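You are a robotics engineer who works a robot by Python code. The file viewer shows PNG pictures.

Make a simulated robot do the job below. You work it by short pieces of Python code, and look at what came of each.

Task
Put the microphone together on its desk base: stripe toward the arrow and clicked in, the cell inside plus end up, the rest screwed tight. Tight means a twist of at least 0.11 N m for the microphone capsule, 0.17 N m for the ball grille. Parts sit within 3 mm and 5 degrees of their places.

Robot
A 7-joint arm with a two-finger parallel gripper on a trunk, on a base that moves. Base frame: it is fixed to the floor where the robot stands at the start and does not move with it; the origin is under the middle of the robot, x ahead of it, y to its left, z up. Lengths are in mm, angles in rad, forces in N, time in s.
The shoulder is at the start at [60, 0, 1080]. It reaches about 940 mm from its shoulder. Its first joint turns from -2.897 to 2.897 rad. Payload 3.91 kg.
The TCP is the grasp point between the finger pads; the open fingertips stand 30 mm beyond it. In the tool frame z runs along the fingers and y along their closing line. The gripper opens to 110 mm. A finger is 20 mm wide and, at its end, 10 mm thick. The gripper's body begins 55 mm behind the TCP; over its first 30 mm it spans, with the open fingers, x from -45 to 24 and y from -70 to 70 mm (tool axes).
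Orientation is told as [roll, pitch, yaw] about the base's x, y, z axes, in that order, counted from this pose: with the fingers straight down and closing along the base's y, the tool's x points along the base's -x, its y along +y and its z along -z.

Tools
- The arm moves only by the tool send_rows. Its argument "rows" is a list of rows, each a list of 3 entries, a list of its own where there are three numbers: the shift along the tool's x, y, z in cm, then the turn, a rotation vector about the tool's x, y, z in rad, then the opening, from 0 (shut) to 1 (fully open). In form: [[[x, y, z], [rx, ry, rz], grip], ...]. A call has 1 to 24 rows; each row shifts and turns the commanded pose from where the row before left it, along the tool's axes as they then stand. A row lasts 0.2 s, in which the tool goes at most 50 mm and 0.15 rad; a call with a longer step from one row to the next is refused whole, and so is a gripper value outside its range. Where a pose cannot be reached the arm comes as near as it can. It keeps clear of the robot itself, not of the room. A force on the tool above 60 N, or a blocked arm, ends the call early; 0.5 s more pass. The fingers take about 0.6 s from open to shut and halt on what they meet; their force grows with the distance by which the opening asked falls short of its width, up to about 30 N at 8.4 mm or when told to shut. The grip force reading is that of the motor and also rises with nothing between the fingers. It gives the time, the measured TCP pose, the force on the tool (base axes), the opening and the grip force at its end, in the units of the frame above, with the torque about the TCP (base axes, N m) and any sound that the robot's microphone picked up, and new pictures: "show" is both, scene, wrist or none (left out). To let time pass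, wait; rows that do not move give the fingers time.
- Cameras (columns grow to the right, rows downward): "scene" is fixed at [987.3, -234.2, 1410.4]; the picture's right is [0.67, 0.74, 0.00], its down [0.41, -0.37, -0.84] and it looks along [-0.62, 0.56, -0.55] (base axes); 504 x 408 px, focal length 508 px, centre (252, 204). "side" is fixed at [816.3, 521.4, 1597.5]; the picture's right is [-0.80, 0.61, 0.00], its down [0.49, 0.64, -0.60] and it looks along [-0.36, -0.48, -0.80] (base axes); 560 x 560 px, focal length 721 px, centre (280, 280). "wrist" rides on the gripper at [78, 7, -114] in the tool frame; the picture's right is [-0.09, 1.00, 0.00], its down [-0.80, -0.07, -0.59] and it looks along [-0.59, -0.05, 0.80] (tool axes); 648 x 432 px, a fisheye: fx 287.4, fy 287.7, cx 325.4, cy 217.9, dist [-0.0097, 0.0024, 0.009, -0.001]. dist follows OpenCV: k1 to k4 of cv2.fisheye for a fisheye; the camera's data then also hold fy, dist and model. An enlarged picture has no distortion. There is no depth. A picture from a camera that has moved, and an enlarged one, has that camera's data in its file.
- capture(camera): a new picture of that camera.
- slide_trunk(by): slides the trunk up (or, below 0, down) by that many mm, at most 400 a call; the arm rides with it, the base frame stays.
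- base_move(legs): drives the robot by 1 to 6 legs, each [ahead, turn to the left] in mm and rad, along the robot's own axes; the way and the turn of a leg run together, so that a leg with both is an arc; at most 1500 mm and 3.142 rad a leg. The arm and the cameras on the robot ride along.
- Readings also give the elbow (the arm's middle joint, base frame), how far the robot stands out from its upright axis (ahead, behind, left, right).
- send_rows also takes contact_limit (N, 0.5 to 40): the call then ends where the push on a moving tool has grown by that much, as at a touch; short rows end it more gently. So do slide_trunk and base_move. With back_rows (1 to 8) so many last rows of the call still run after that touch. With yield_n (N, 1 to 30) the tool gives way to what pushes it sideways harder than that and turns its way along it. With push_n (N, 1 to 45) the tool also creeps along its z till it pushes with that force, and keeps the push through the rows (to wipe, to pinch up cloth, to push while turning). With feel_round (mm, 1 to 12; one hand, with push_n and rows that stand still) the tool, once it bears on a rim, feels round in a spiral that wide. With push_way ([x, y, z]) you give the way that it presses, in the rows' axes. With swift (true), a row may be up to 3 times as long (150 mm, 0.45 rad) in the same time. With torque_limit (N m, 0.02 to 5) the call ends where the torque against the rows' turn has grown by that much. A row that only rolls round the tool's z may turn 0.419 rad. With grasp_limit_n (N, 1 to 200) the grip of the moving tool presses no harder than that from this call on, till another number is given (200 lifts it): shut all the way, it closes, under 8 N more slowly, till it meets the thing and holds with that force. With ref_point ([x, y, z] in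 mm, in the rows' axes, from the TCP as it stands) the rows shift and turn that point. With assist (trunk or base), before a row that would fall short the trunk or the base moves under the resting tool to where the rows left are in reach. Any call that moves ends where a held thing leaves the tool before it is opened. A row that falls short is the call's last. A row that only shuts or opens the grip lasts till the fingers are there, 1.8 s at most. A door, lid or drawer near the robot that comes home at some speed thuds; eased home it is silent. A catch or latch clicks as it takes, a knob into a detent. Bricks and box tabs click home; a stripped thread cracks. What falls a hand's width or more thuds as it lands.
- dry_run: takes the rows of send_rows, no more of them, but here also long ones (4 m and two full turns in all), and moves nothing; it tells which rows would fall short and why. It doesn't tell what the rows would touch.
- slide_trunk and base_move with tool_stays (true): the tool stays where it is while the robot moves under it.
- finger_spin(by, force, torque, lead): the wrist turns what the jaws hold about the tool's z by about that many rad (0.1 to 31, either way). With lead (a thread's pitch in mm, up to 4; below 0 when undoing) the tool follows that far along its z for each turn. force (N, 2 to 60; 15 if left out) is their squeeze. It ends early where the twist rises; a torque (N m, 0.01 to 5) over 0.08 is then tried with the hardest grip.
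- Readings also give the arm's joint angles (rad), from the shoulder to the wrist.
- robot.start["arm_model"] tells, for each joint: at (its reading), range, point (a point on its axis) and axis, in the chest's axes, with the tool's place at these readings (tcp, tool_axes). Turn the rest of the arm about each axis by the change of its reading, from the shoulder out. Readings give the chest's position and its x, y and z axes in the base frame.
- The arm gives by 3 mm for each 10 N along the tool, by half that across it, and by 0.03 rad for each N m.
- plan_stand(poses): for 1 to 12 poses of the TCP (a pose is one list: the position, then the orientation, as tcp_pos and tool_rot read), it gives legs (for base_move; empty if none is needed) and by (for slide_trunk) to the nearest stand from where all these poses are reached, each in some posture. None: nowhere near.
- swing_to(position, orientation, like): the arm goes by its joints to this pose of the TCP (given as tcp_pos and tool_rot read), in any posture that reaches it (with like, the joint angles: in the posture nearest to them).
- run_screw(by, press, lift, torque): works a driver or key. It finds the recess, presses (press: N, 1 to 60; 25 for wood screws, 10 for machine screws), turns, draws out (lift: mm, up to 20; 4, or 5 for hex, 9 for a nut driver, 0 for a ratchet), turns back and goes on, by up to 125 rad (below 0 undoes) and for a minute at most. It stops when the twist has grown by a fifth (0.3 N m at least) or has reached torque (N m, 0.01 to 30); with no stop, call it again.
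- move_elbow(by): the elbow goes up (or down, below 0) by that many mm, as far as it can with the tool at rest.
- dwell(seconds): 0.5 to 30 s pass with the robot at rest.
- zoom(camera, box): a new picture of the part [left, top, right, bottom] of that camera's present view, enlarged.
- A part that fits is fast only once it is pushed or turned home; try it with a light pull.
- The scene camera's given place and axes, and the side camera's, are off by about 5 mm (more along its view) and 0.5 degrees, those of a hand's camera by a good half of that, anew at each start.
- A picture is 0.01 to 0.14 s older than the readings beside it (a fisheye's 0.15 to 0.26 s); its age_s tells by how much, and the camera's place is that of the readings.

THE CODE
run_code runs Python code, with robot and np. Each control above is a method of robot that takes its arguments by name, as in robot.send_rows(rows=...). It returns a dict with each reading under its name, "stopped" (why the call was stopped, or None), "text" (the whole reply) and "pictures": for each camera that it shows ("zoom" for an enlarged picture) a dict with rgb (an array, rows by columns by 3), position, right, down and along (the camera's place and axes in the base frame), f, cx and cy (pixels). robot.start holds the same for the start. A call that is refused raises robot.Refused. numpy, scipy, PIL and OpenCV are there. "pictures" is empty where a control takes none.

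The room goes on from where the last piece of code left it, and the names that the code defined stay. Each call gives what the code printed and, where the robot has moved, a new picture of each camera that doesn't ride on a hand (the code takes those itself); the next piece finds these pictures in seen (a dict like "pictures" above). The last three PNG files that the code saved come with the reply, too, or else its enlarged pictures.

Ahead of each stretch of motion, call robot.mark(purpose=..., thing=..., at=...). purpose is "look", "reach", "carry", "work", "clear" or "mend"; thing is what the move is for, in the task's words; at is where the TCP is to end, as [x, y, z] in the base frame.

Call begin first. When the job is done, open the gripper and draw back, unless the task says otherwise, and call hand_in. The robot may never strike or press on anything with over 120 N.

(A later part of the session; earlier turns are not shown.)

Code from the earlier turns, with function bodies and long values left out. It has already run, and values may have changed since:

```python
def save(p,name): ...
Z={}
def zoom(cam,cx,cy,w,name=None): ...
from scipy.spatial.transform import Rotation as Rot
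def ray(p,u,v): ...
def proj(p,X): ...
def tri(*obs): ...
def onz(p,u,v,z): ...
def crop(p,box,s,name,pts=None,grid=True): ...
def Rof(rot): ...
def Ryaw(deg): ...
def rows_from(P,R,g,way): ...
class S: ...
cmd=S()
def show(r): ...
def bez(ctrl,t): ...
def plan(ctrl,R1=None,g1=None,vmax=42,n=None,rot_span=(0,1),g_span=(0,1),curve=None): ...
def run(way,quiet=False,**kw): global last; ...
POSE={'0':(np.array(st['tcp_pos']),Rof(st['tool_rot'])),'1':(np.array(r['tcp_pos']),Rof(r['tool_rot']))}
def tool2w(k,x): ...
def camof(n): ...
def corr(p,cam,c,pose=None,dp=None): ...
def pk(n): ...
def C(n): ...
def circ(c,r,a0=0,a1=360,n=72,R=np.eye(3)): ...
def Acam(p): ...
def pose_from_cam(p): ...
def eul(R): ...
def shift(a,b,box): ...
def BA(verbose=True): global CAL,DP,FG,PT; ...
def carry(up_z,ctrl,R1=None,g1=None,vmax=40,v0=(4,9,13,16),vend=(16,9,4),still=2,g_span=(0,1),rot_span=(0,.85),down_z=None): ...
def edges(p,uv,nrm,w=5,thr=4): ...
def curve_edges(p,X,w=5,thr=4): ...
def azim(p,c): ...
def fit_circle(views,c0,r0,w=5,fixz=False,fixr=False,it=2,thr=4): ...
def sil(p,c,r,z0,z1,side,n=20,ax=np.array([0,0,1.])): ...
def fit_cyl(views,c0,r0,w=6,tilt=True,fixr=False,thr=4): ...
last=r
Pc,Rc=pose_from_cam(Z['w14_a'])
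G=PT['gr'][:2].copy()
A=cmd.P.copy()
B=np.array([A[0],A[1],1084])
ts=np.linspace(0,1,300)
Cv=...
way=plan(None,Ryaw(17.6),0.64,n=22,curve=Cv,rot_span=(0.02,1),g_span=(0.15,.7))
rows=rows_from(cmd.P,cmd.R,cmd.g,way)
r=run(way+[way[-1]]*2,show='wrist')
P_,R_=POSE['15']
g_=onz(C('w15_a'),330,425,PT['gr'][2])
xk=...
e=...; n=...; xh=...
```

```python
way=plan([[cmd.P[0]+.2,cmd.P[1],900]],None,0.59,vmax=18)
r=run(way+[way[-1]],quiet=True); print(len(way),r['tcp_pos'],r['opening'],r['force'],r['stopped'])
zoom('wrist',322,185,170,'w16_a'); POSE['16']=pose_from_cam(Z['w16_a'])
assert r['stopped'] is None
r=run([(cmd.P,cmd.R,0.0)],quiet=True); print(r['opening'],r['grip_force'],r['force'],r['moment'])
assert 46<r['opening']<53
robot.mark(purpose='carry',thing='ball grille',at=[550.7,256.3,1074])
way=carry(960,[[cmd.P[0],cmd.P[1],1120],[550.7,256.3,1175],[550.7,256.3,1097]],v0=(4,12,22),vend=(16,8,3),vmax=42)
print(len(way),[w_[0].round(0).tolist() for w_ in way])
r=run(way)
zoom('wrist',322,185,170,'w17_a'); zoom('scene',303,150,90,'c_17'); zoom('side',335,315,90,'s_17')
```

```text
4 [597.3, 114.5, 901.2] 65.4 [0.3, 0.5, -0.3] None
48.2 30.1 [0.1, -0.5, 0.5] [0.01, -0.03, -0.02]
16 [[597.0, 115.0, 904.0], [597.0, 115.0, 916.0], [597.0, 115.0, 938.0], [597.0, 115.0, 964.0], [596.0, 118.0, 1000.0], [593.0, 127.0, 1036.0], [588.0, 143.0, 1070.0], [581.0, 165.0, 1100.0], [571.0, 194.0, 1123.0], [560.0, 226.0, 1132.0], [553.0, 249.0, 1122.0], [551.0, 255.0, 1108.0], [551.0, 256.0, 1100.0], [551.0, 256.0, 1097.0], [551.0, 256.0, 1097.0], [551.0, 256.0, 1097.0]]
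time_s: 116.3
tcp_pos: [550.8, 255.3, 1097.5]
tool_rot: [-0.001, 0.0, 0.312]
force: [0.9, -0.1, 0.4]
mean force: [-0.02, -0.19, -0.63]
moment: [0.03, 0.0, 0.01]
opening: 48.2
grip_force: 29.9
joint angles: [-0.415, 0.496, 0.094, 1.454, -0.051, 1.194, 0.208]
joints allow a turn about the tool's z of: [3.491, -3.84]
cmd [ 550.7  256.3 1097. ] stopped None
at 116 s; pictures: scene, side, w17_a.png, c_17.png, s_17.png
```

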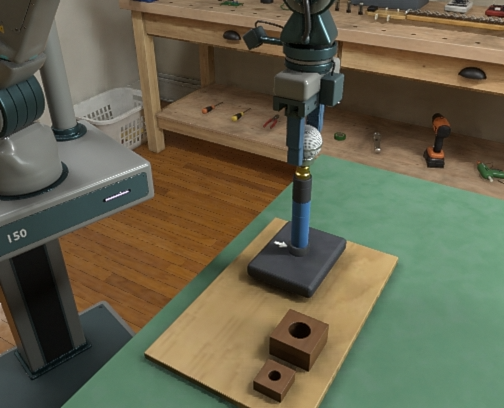

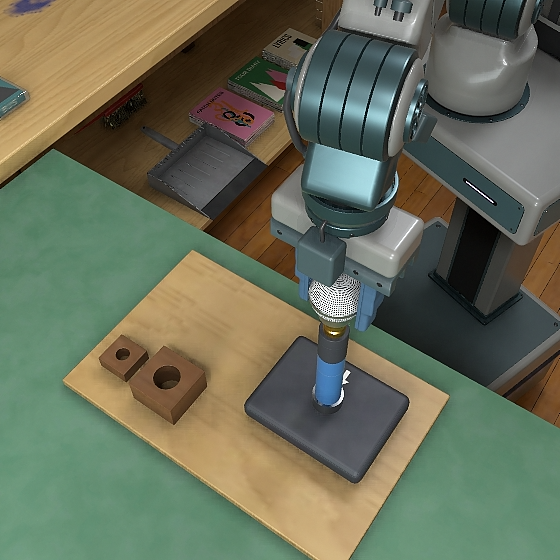

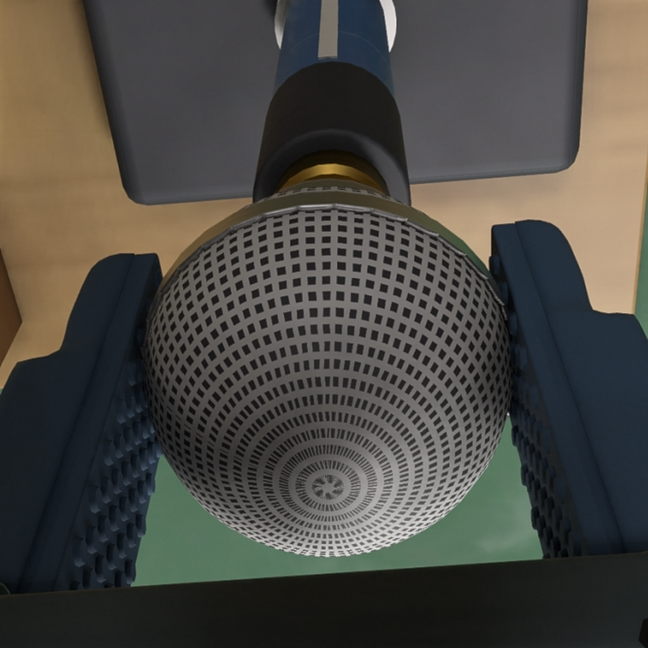

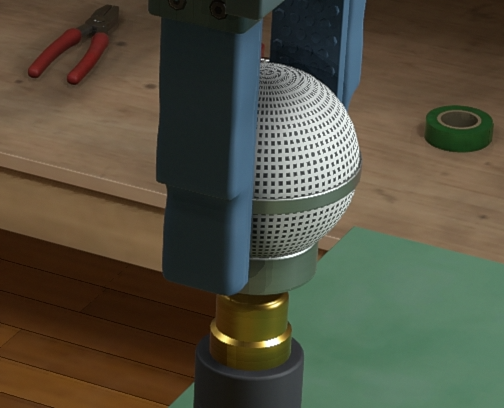

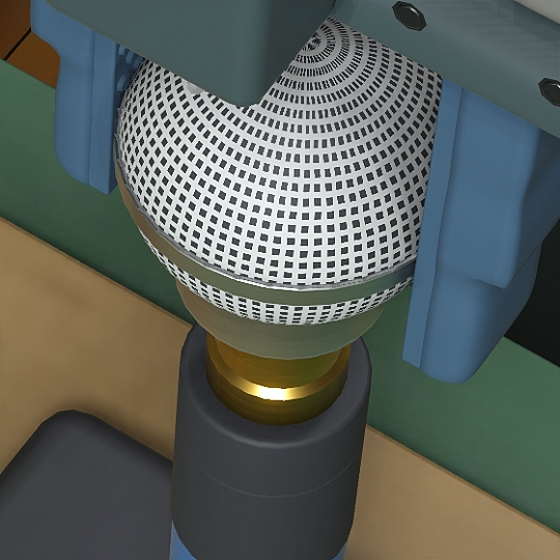

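```python
c0,r0,e,_=fit_circle([('s_gr',-45,45),('c_gr',-80,80)],[G[0],G[1],860.8],15.7,w=8); print('collar at rest',c0,r0,e)
c,rr,e,_=fit_circle([('s_17',-65,65),('c_17',-10,85)],[550.7,256.3,1057.5],15.6,w=8); print('collar',c,rr,e)
c2,rr,e,_=fit_circle([('s_17',-65,65),('c_17',-10,85)],c,r0,w=4,fixr=True); print('collar',c2,rr,e)
t,e=tri((C('s_17'),314,42),(C('c_17'),266,70)); print('top',t,e)
P_,R_=pose_from_cam(Z['w17_a']); print(P_,eul(R_)*1000)
g_=onz(C('w17_a'),328,487,P_[2]+15.2); print('top in tool',R_.T@(g_-P_))
xk,e,n,E=fit_cyl([('s_17',1,1000,1026),('s_17',-1,1000,1026),('c_17',1,1020,1029),('c_17',-1,1020,1029)],[551,256.4,1030],14.44,tilt=False); print('caps',xk[:2],xk[4],e,n)
for n_,nm,bx in zip(['s_17','c_17'],'ab',[(140,220,420,460),(170,170,380,400)]):
    crop(Z[n_],bx,3,nm+'.png',proj(C(n_),np.vstack([circ([xk[0],xk[1],1031.5],14.4),circ(c2,r0)])))
save(Z['w16_a'],'c.png')
```

```text
collar at rest [596.64 115.1  860.69] 15.944693113340998 0.03622513440511366
collar [ 551.12  255.88 1058.24] 15.948337518242656 0.025712380253848366
collar [ 551.12  255.89 1058.24] 15.94469603442093 0.02711411948068765
top [ 550.59  256.61 1113.12] [0.2 0.2]
[ 550.4   256.24 1097.17] [  0.34   1.6  311.69]
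top in tool [ -1.27  -0.1  -15.2 ]
caps [550.76 256.32] 14.413090539927973 0.028319125379766774 [20, 20, 20, 20]
at 116 s; pictures: a.png, b.png, c.png
```

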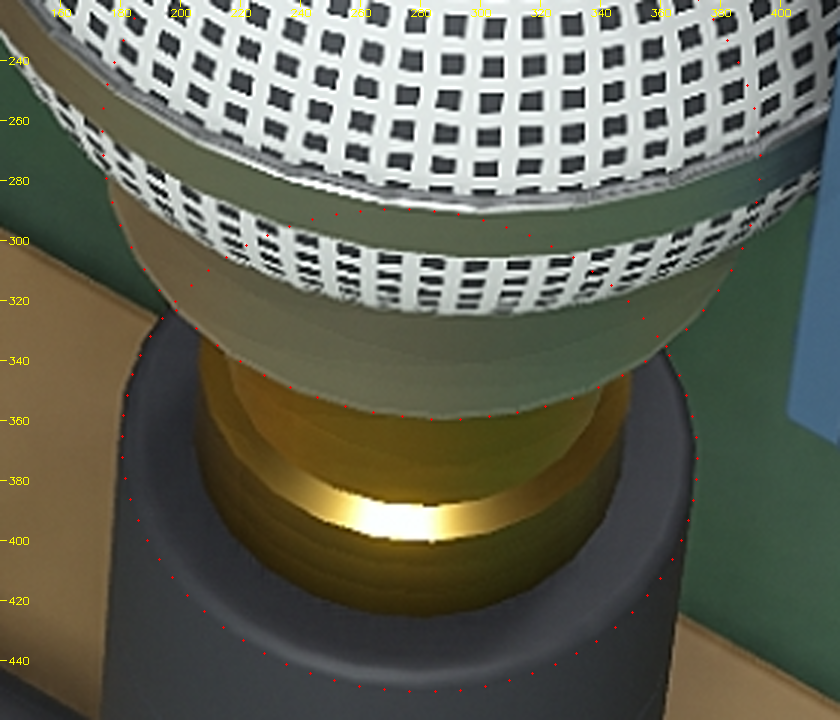

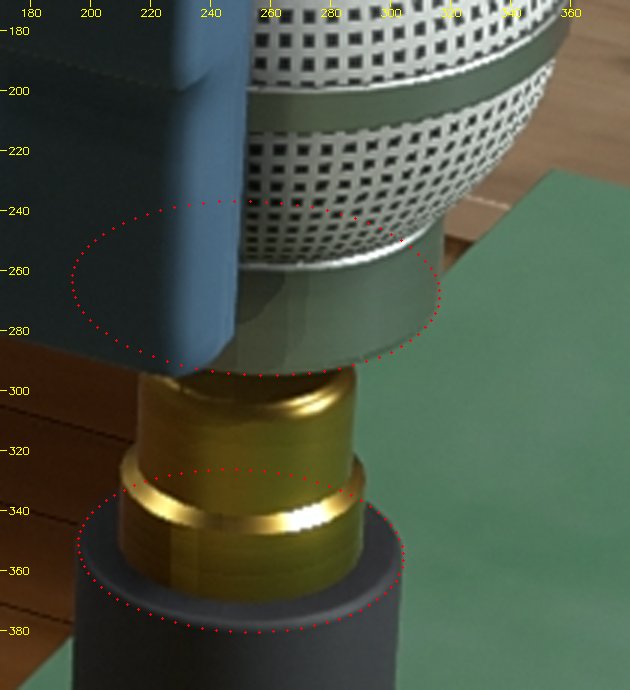

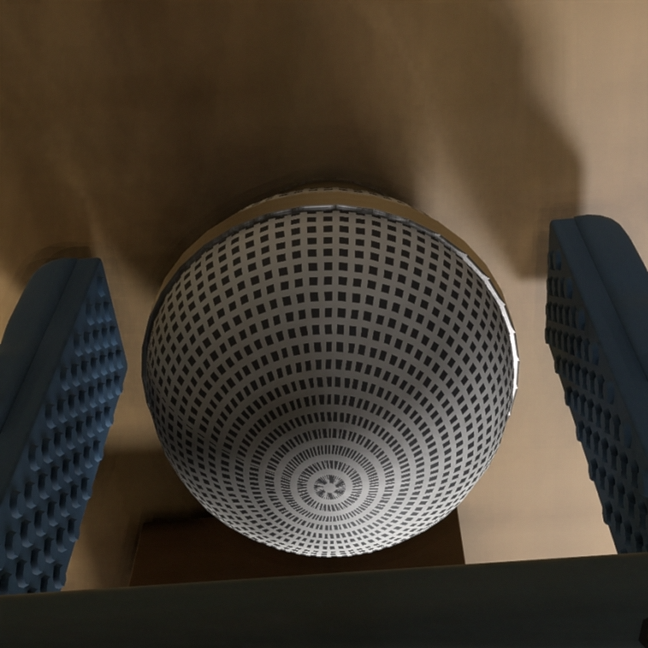

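```python
P0=cmd.P+[-0.3,0.35,0]
way=[(P0-[0,0,z],cmd.R,0.0) for z in (3,7,11,15,18,20,22,23.5,25,26.5,28)]
r=run(way,contact_limit=4)
zoom('wrist',322,185,170,'w18_a'); zoom('scene',303,165,90,'c_18'); zoom('side',335,325,90,'s_18')
print(pose_from_cam(Z['w18_a'])[0])
```

```text
time_s: 118.9
tcp_pos: [550.3, 257.2, 1075.0]
tool_rot: [-0.001, 0.0, 0.312]
force: [1.4, 0.8, 1.3]
moment: [-0.01, 0.03, 0.02]
opening: 48.2
grip_force: 29.9
joint angles: [-0.417, 0.515, 0.094, 1.492, -0.054, 1.138, 0.211]
joints allow a turn about the tool's z of: [3.491, -3.84]
stopped in row 11: the force on the tool changed by as much as was asked; the commanded pose now lies on the row's line, as far along as the tool got
cmd [ 550.3  257.2 1075. ] stopped stopped in row 11: the force on the tool changed by as much as was asked; the commanded pose now lies on the row's line, as far along as the tool got
[ 549.96  256.57 1073.47]
at 119 s; pictures: scene, side, w18_a.png, c_18.png, s_18.png
```

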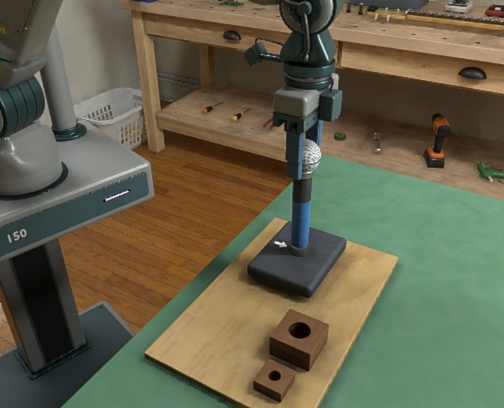

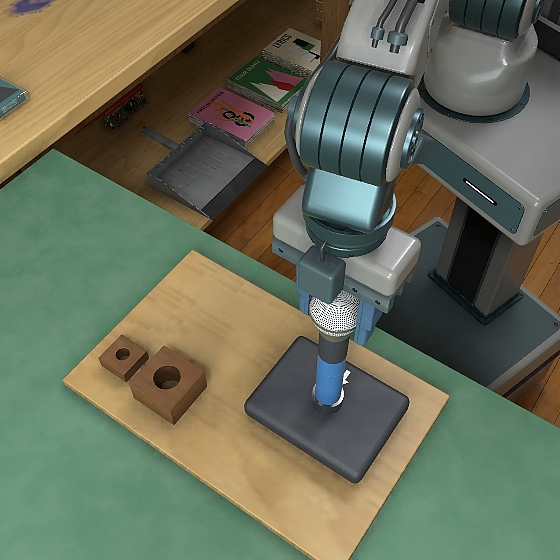

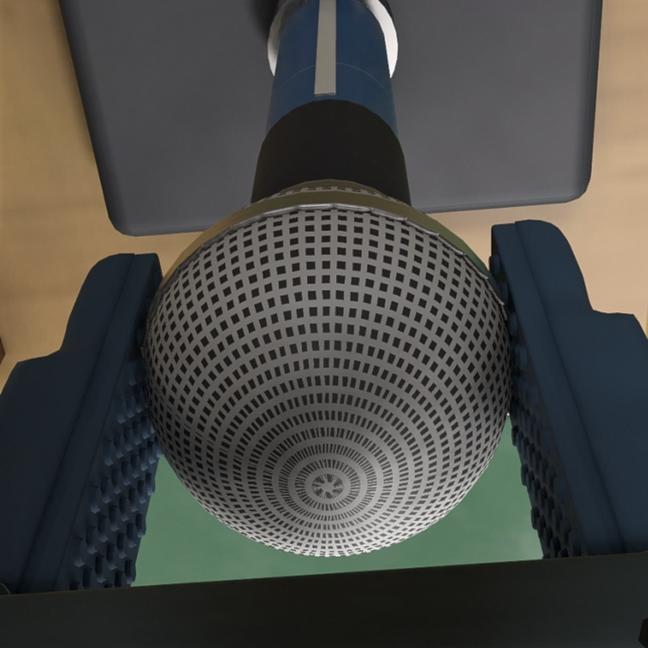

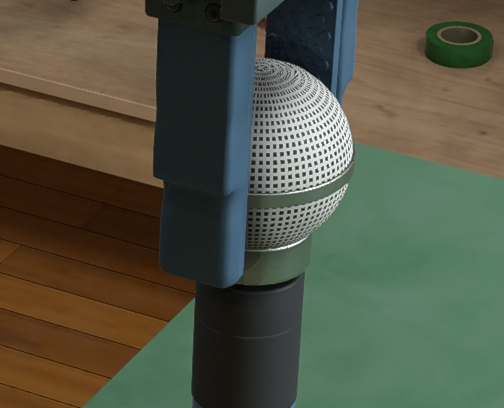

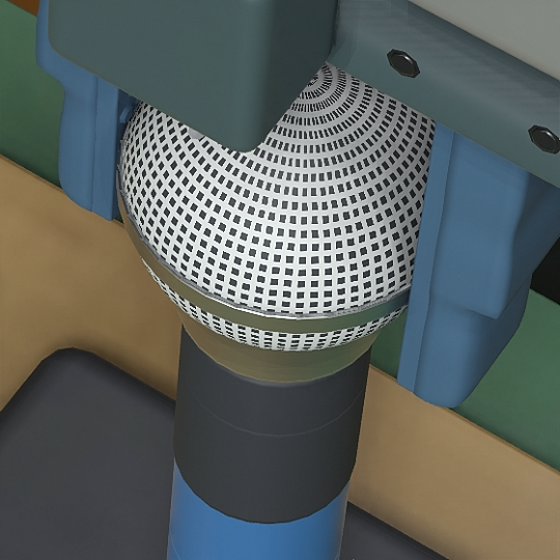

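```python
c,rr,e,_=fit_circle([('s_18',-65,65),('c_18',-10,85)],[550.8,256.3,1035],15.94,w=4,fixr=True); print('collar',c,rr,e)
robot.mark(purpose='work',thing='ball grille',at=[550.4,256.6,1071])
r=robot.finger_spin(by=28,force=15,torque=0.22,lead=1.0); last=r; show(r); print(r['stopped'])
zoom('wrist',322,185,170,'w19_a'); zoom('scene',303,165,90,'c_19'); zoom('side',335,325,90,'s_19')
```

```text
collar [ 550.39  256.68 1035.5 ] 15.940007301267586 0.031868225331885824
time_s: 186.7
tcp_pos: [549.2, 256.1, 1070.9]
tool_rot: [-0.001, 0.002, -1.844]
force: [0.2, -0.7, 0.2]
mean force: [0.16, 0.03, 0.07]
moment: [-0.01, -0.03, -0.01]
opening: 73.2
grip_force: 0.1
joint angles: [-0.77, 0.546, -0.421, 1.501, 0.239, 1.145, 2.147]
fingers rolled: 17.959
strokes: 8
stopped: the twist at the wrist rose to the torque asked for
the twist at the wrist rose to the torque asked for
at 187 s; pictures: scene, side, w19_a.png, c_19.png, s_19.png
```

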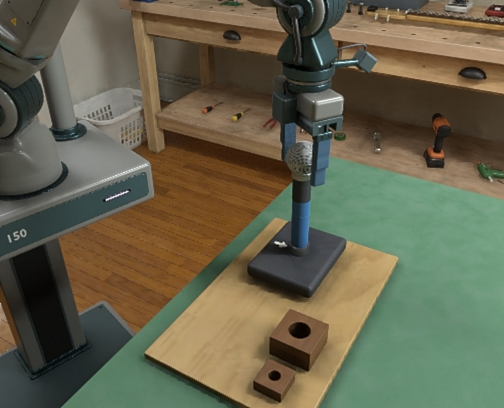

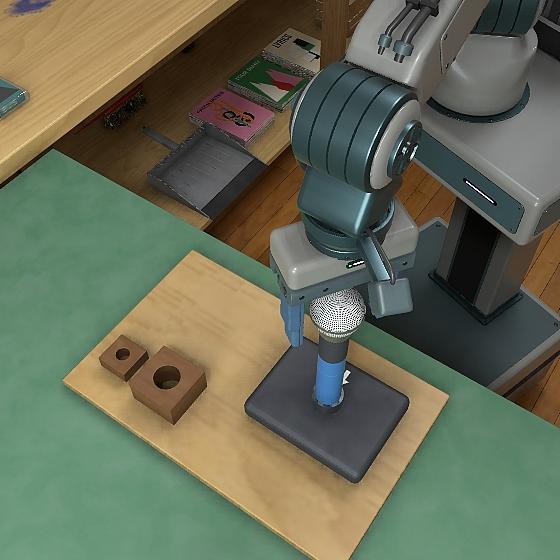

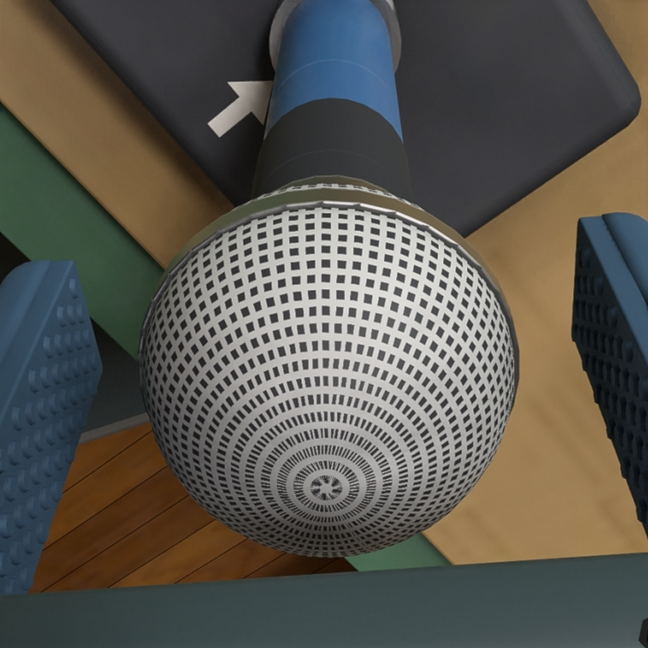

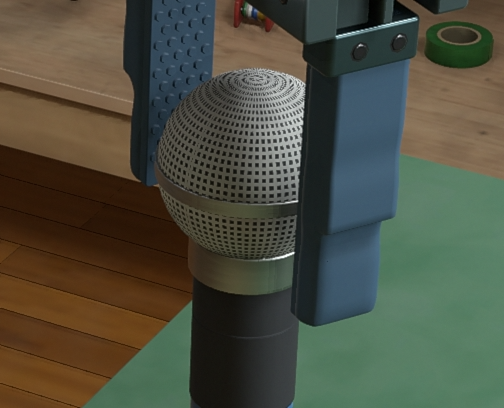

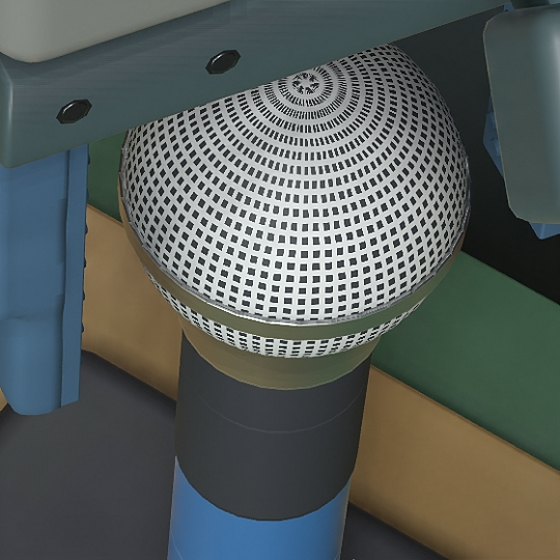

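```python
c,rr,e,_=fit_circle([('s_19',-65,65),('c_19',-85,40)],[550,256.3,1032.3],15.94,w=4,fixr=True); print('collar',c,rr,e)
t,e=tri((C('s_19'),305,83),(C('c_19'),257,77)); print('top',t,e)
zoom('scene',298,225,90,'c_19b'); zoom('side',331,380,90,'s_19b')
xh,e,n,E=fit_cyl([('s_19b',1,915,988),('s_19b',-1,915,988),('c_19b',1,915,988),('c_19b',-1,915,988)],[550.5,256.8,910],13.95,tilt=True); print('handle',xh[:2],np.degrees(xh[2:4]),xh[4],e,n)
c,rr,e,_=fit_circle([('s_19b',-85,85),('c_19b',-85,85)],[550.5,257,907.5],13.9,w=4); print('handle bottom',c,rr,e)
```

```text
collar [ 549.76  256.29 1032.48] 15.940004233656964 0.03808366558703469
top [ 549.66  256.09 1087.76] [0.1 0.1]
handle [550.78 257.32] [-0.46 -0.45] 13.9440173103686 0.03825858684739458 [19, 19, 20, 20]
handle bottom [550.73 257.17 907.28] 13.828679196582156 0.09970995937052418
at 187 s; pictures: c_19b.png, s_19b.png
```

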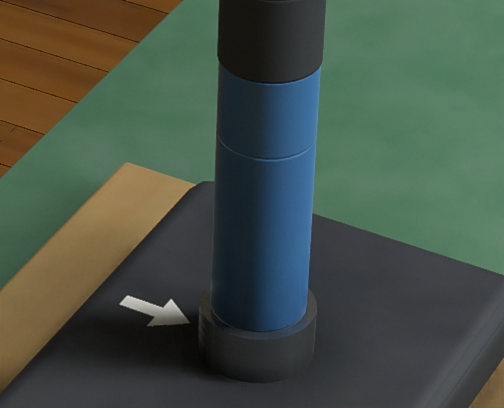

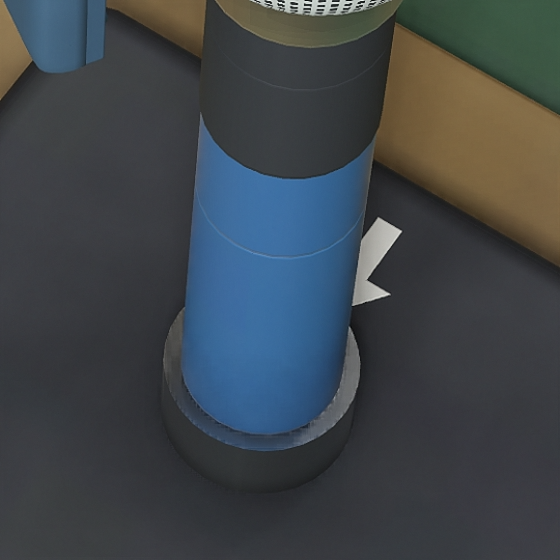

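```python
Pc,Rc=pose_from_cam(Z['w19_a'])
cmd.P=(Pc+np.array(last['tcp_pos']))/2; cmd.R=Rot.from_matrix([Rc,Rof(last['tool_rot'])]).mean().as_matrix(); cmd.g=last['opening']/110
robot.mark(purpose='clear',thing='microphone',at=[415,195,1175])
way=carry(1124,[[cmd.P[0],cmd.P[1],1175],[480,225,1180],[415,195,1175]],g1=1.0,v0=(6,14,22),vend=(18,10,4),vmax=40,g_span=(0,.7))
print(len(way),[w_[0].round(0).tolist() for w_ in way])
r=run(way,show='wrist'); w=r['pictures']['wrist']; save(w,'w.png')
uv=proj(w,[550.6,257,950])[0]; print(uv)
zoom('wrist',uv[0],uv[1],130,'w20_a'); zoom('scene',300,205,190,'c_20')
```

```text
13 [[549.0, 256.0, 1076.0], [549.0, 256.0, 1090.0], [549.0, 256.0, 1112.0], [547.0, 255.0, 1138.0], [527.0, 246.0, 1162.0], [498.0, 233.0, 1173.0], [468.0, 219.0, 1176.0], [444.0, 208.0, 1176.0], [428.0, 201.0, 1176.0], [419.0, 197.0, 1175.0], [415.0, 195.0, 1175.0], [415.0, 195.0, 1175.0], [415.0, 195.0, 1175.0]]
time_s: 189.5
tcp_pos: [415.4, 195.1, 1175.4]
tool_rot: [0.001, 0.004, -1.839]
force: [-0.2, -0.1, -0.5]
mean force: [-0.01, 0.46, -0.21]
moment: [0.0, 0.02, -0.02]
opening: 108.4
grip_force: 0.0
joint angles: [-0.913, 0.066, -0.436, 1.838, 0.031, 1.239, 2.311]
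joints allow a turn about the tool's z of: [0.698, -5.236]
cmd [ 415.  195. 1175.] stopped None
[417.85  18.12]
Traceback (most recent call last):
  File "code51", line 9, in <module>
    zoom('wrist',uv[0],uv[1],130,'w20_a'); zoom('scene',300,205,190,'c_20')
    ~~~~^^^^^^^^^^^^^^^^^^^^^^^^^^^^^^^^^
  File "code2", line 6, in zoom
    r=robot.zoom(camera=cam,box=[int(round(cx-w/2)),int(round(cy-h/2)),int(round(cx+w/2)),int(round(cy+h/2))])
Refused: -25 is not a number from 0 to 432
at 190 s; pictures: scene, side, w.png
```

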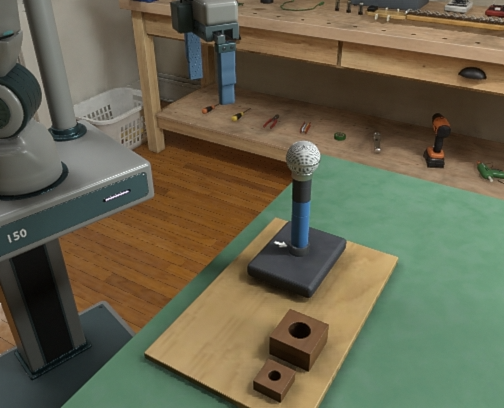

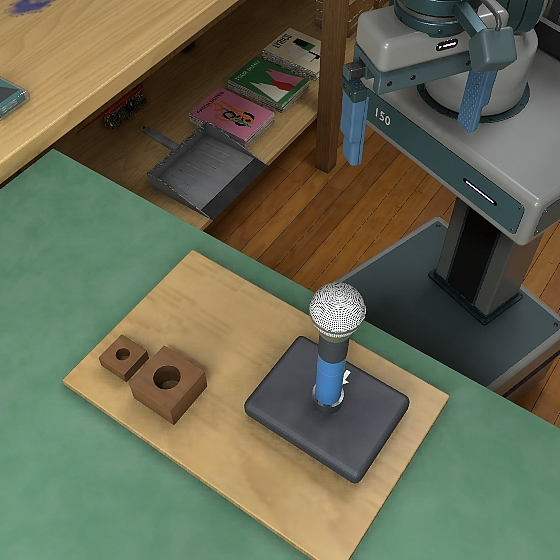

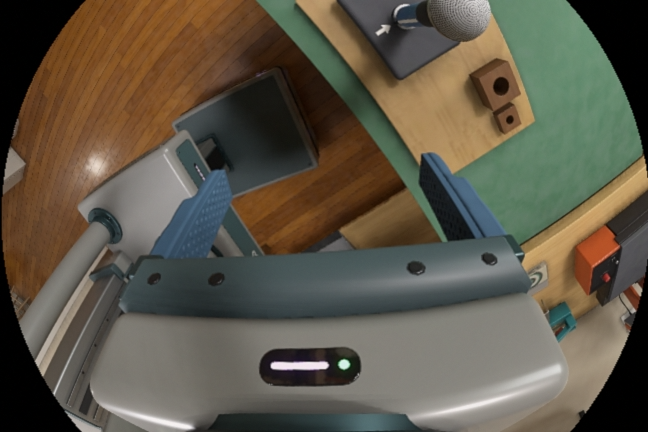

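```python
p=robot.zoom(camera='wrist',box=[370,0,435,45])['pictures']['zoom']; Z['w20_a']=p; save(p,'w20_a.png'); print(p['rgb'].shape,p['f'])
zoom('scene',300,215,200,'c_20'); zoom('side',331,365,200,'s_20')
```

```text
(648, 648, 3) 1946.3
at 190 s; pictures: w20_a.png, c_20.png, s_20.png
```

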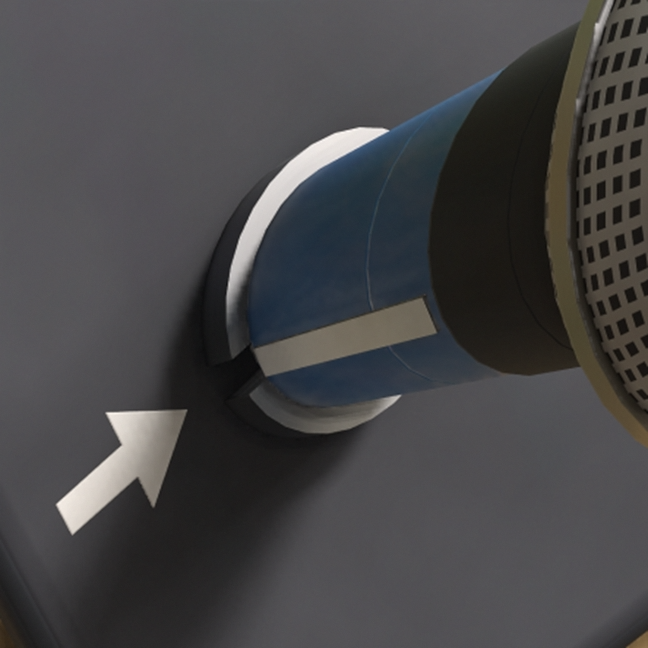

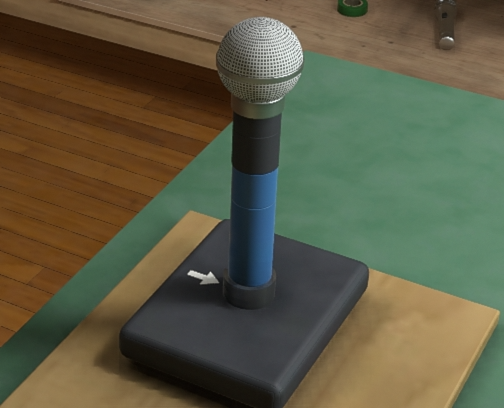

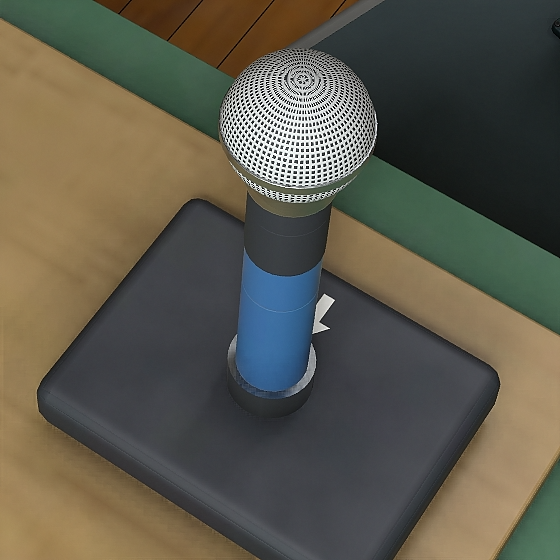

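```python
p=C('w20_a')
d=np.mean([onz(p,*uv,891.2)-PT[k] for k,uv in(('tip',(187,410)),('wingL',(155,508)),('wingR',(106,412)))],0); print('view offset',d)
for z in (908,909,910):
    m=(onz(p,253,349,z)+onz(p,266,377,z))/2-d-[550.7,257.15,0]; print(z,np.hypot(*m[:2]),np.degrees(np.arctan2(m[1],m[0]))%360)
a=onz(p,423,297,988.5);b=onz(p,437,333,988.5); e=b-a; print('top edge normal',(np.degrees(np.arctan2(e[1],e[0]))-90)%360)
print('arrow now',tri((C('s_20'),326,294),(C('c_20'),187,275))[0],PT['tailL'])
```

```text
view offset [ 0.31 -0.59  0.01]
908 14.25843485331106 198.48336764494843
909 14.490916154174041 198.058695520949
910 14.724168373681657 197.64745624355922
top edge normal 196.35220564458626
arrow now [508.45 241.58 890.19] [509.06 241.38 891.08]
at 190 s; pictures: none, as the robot has not moved
```

Request:
hand_in()

```text
Handed in.
```

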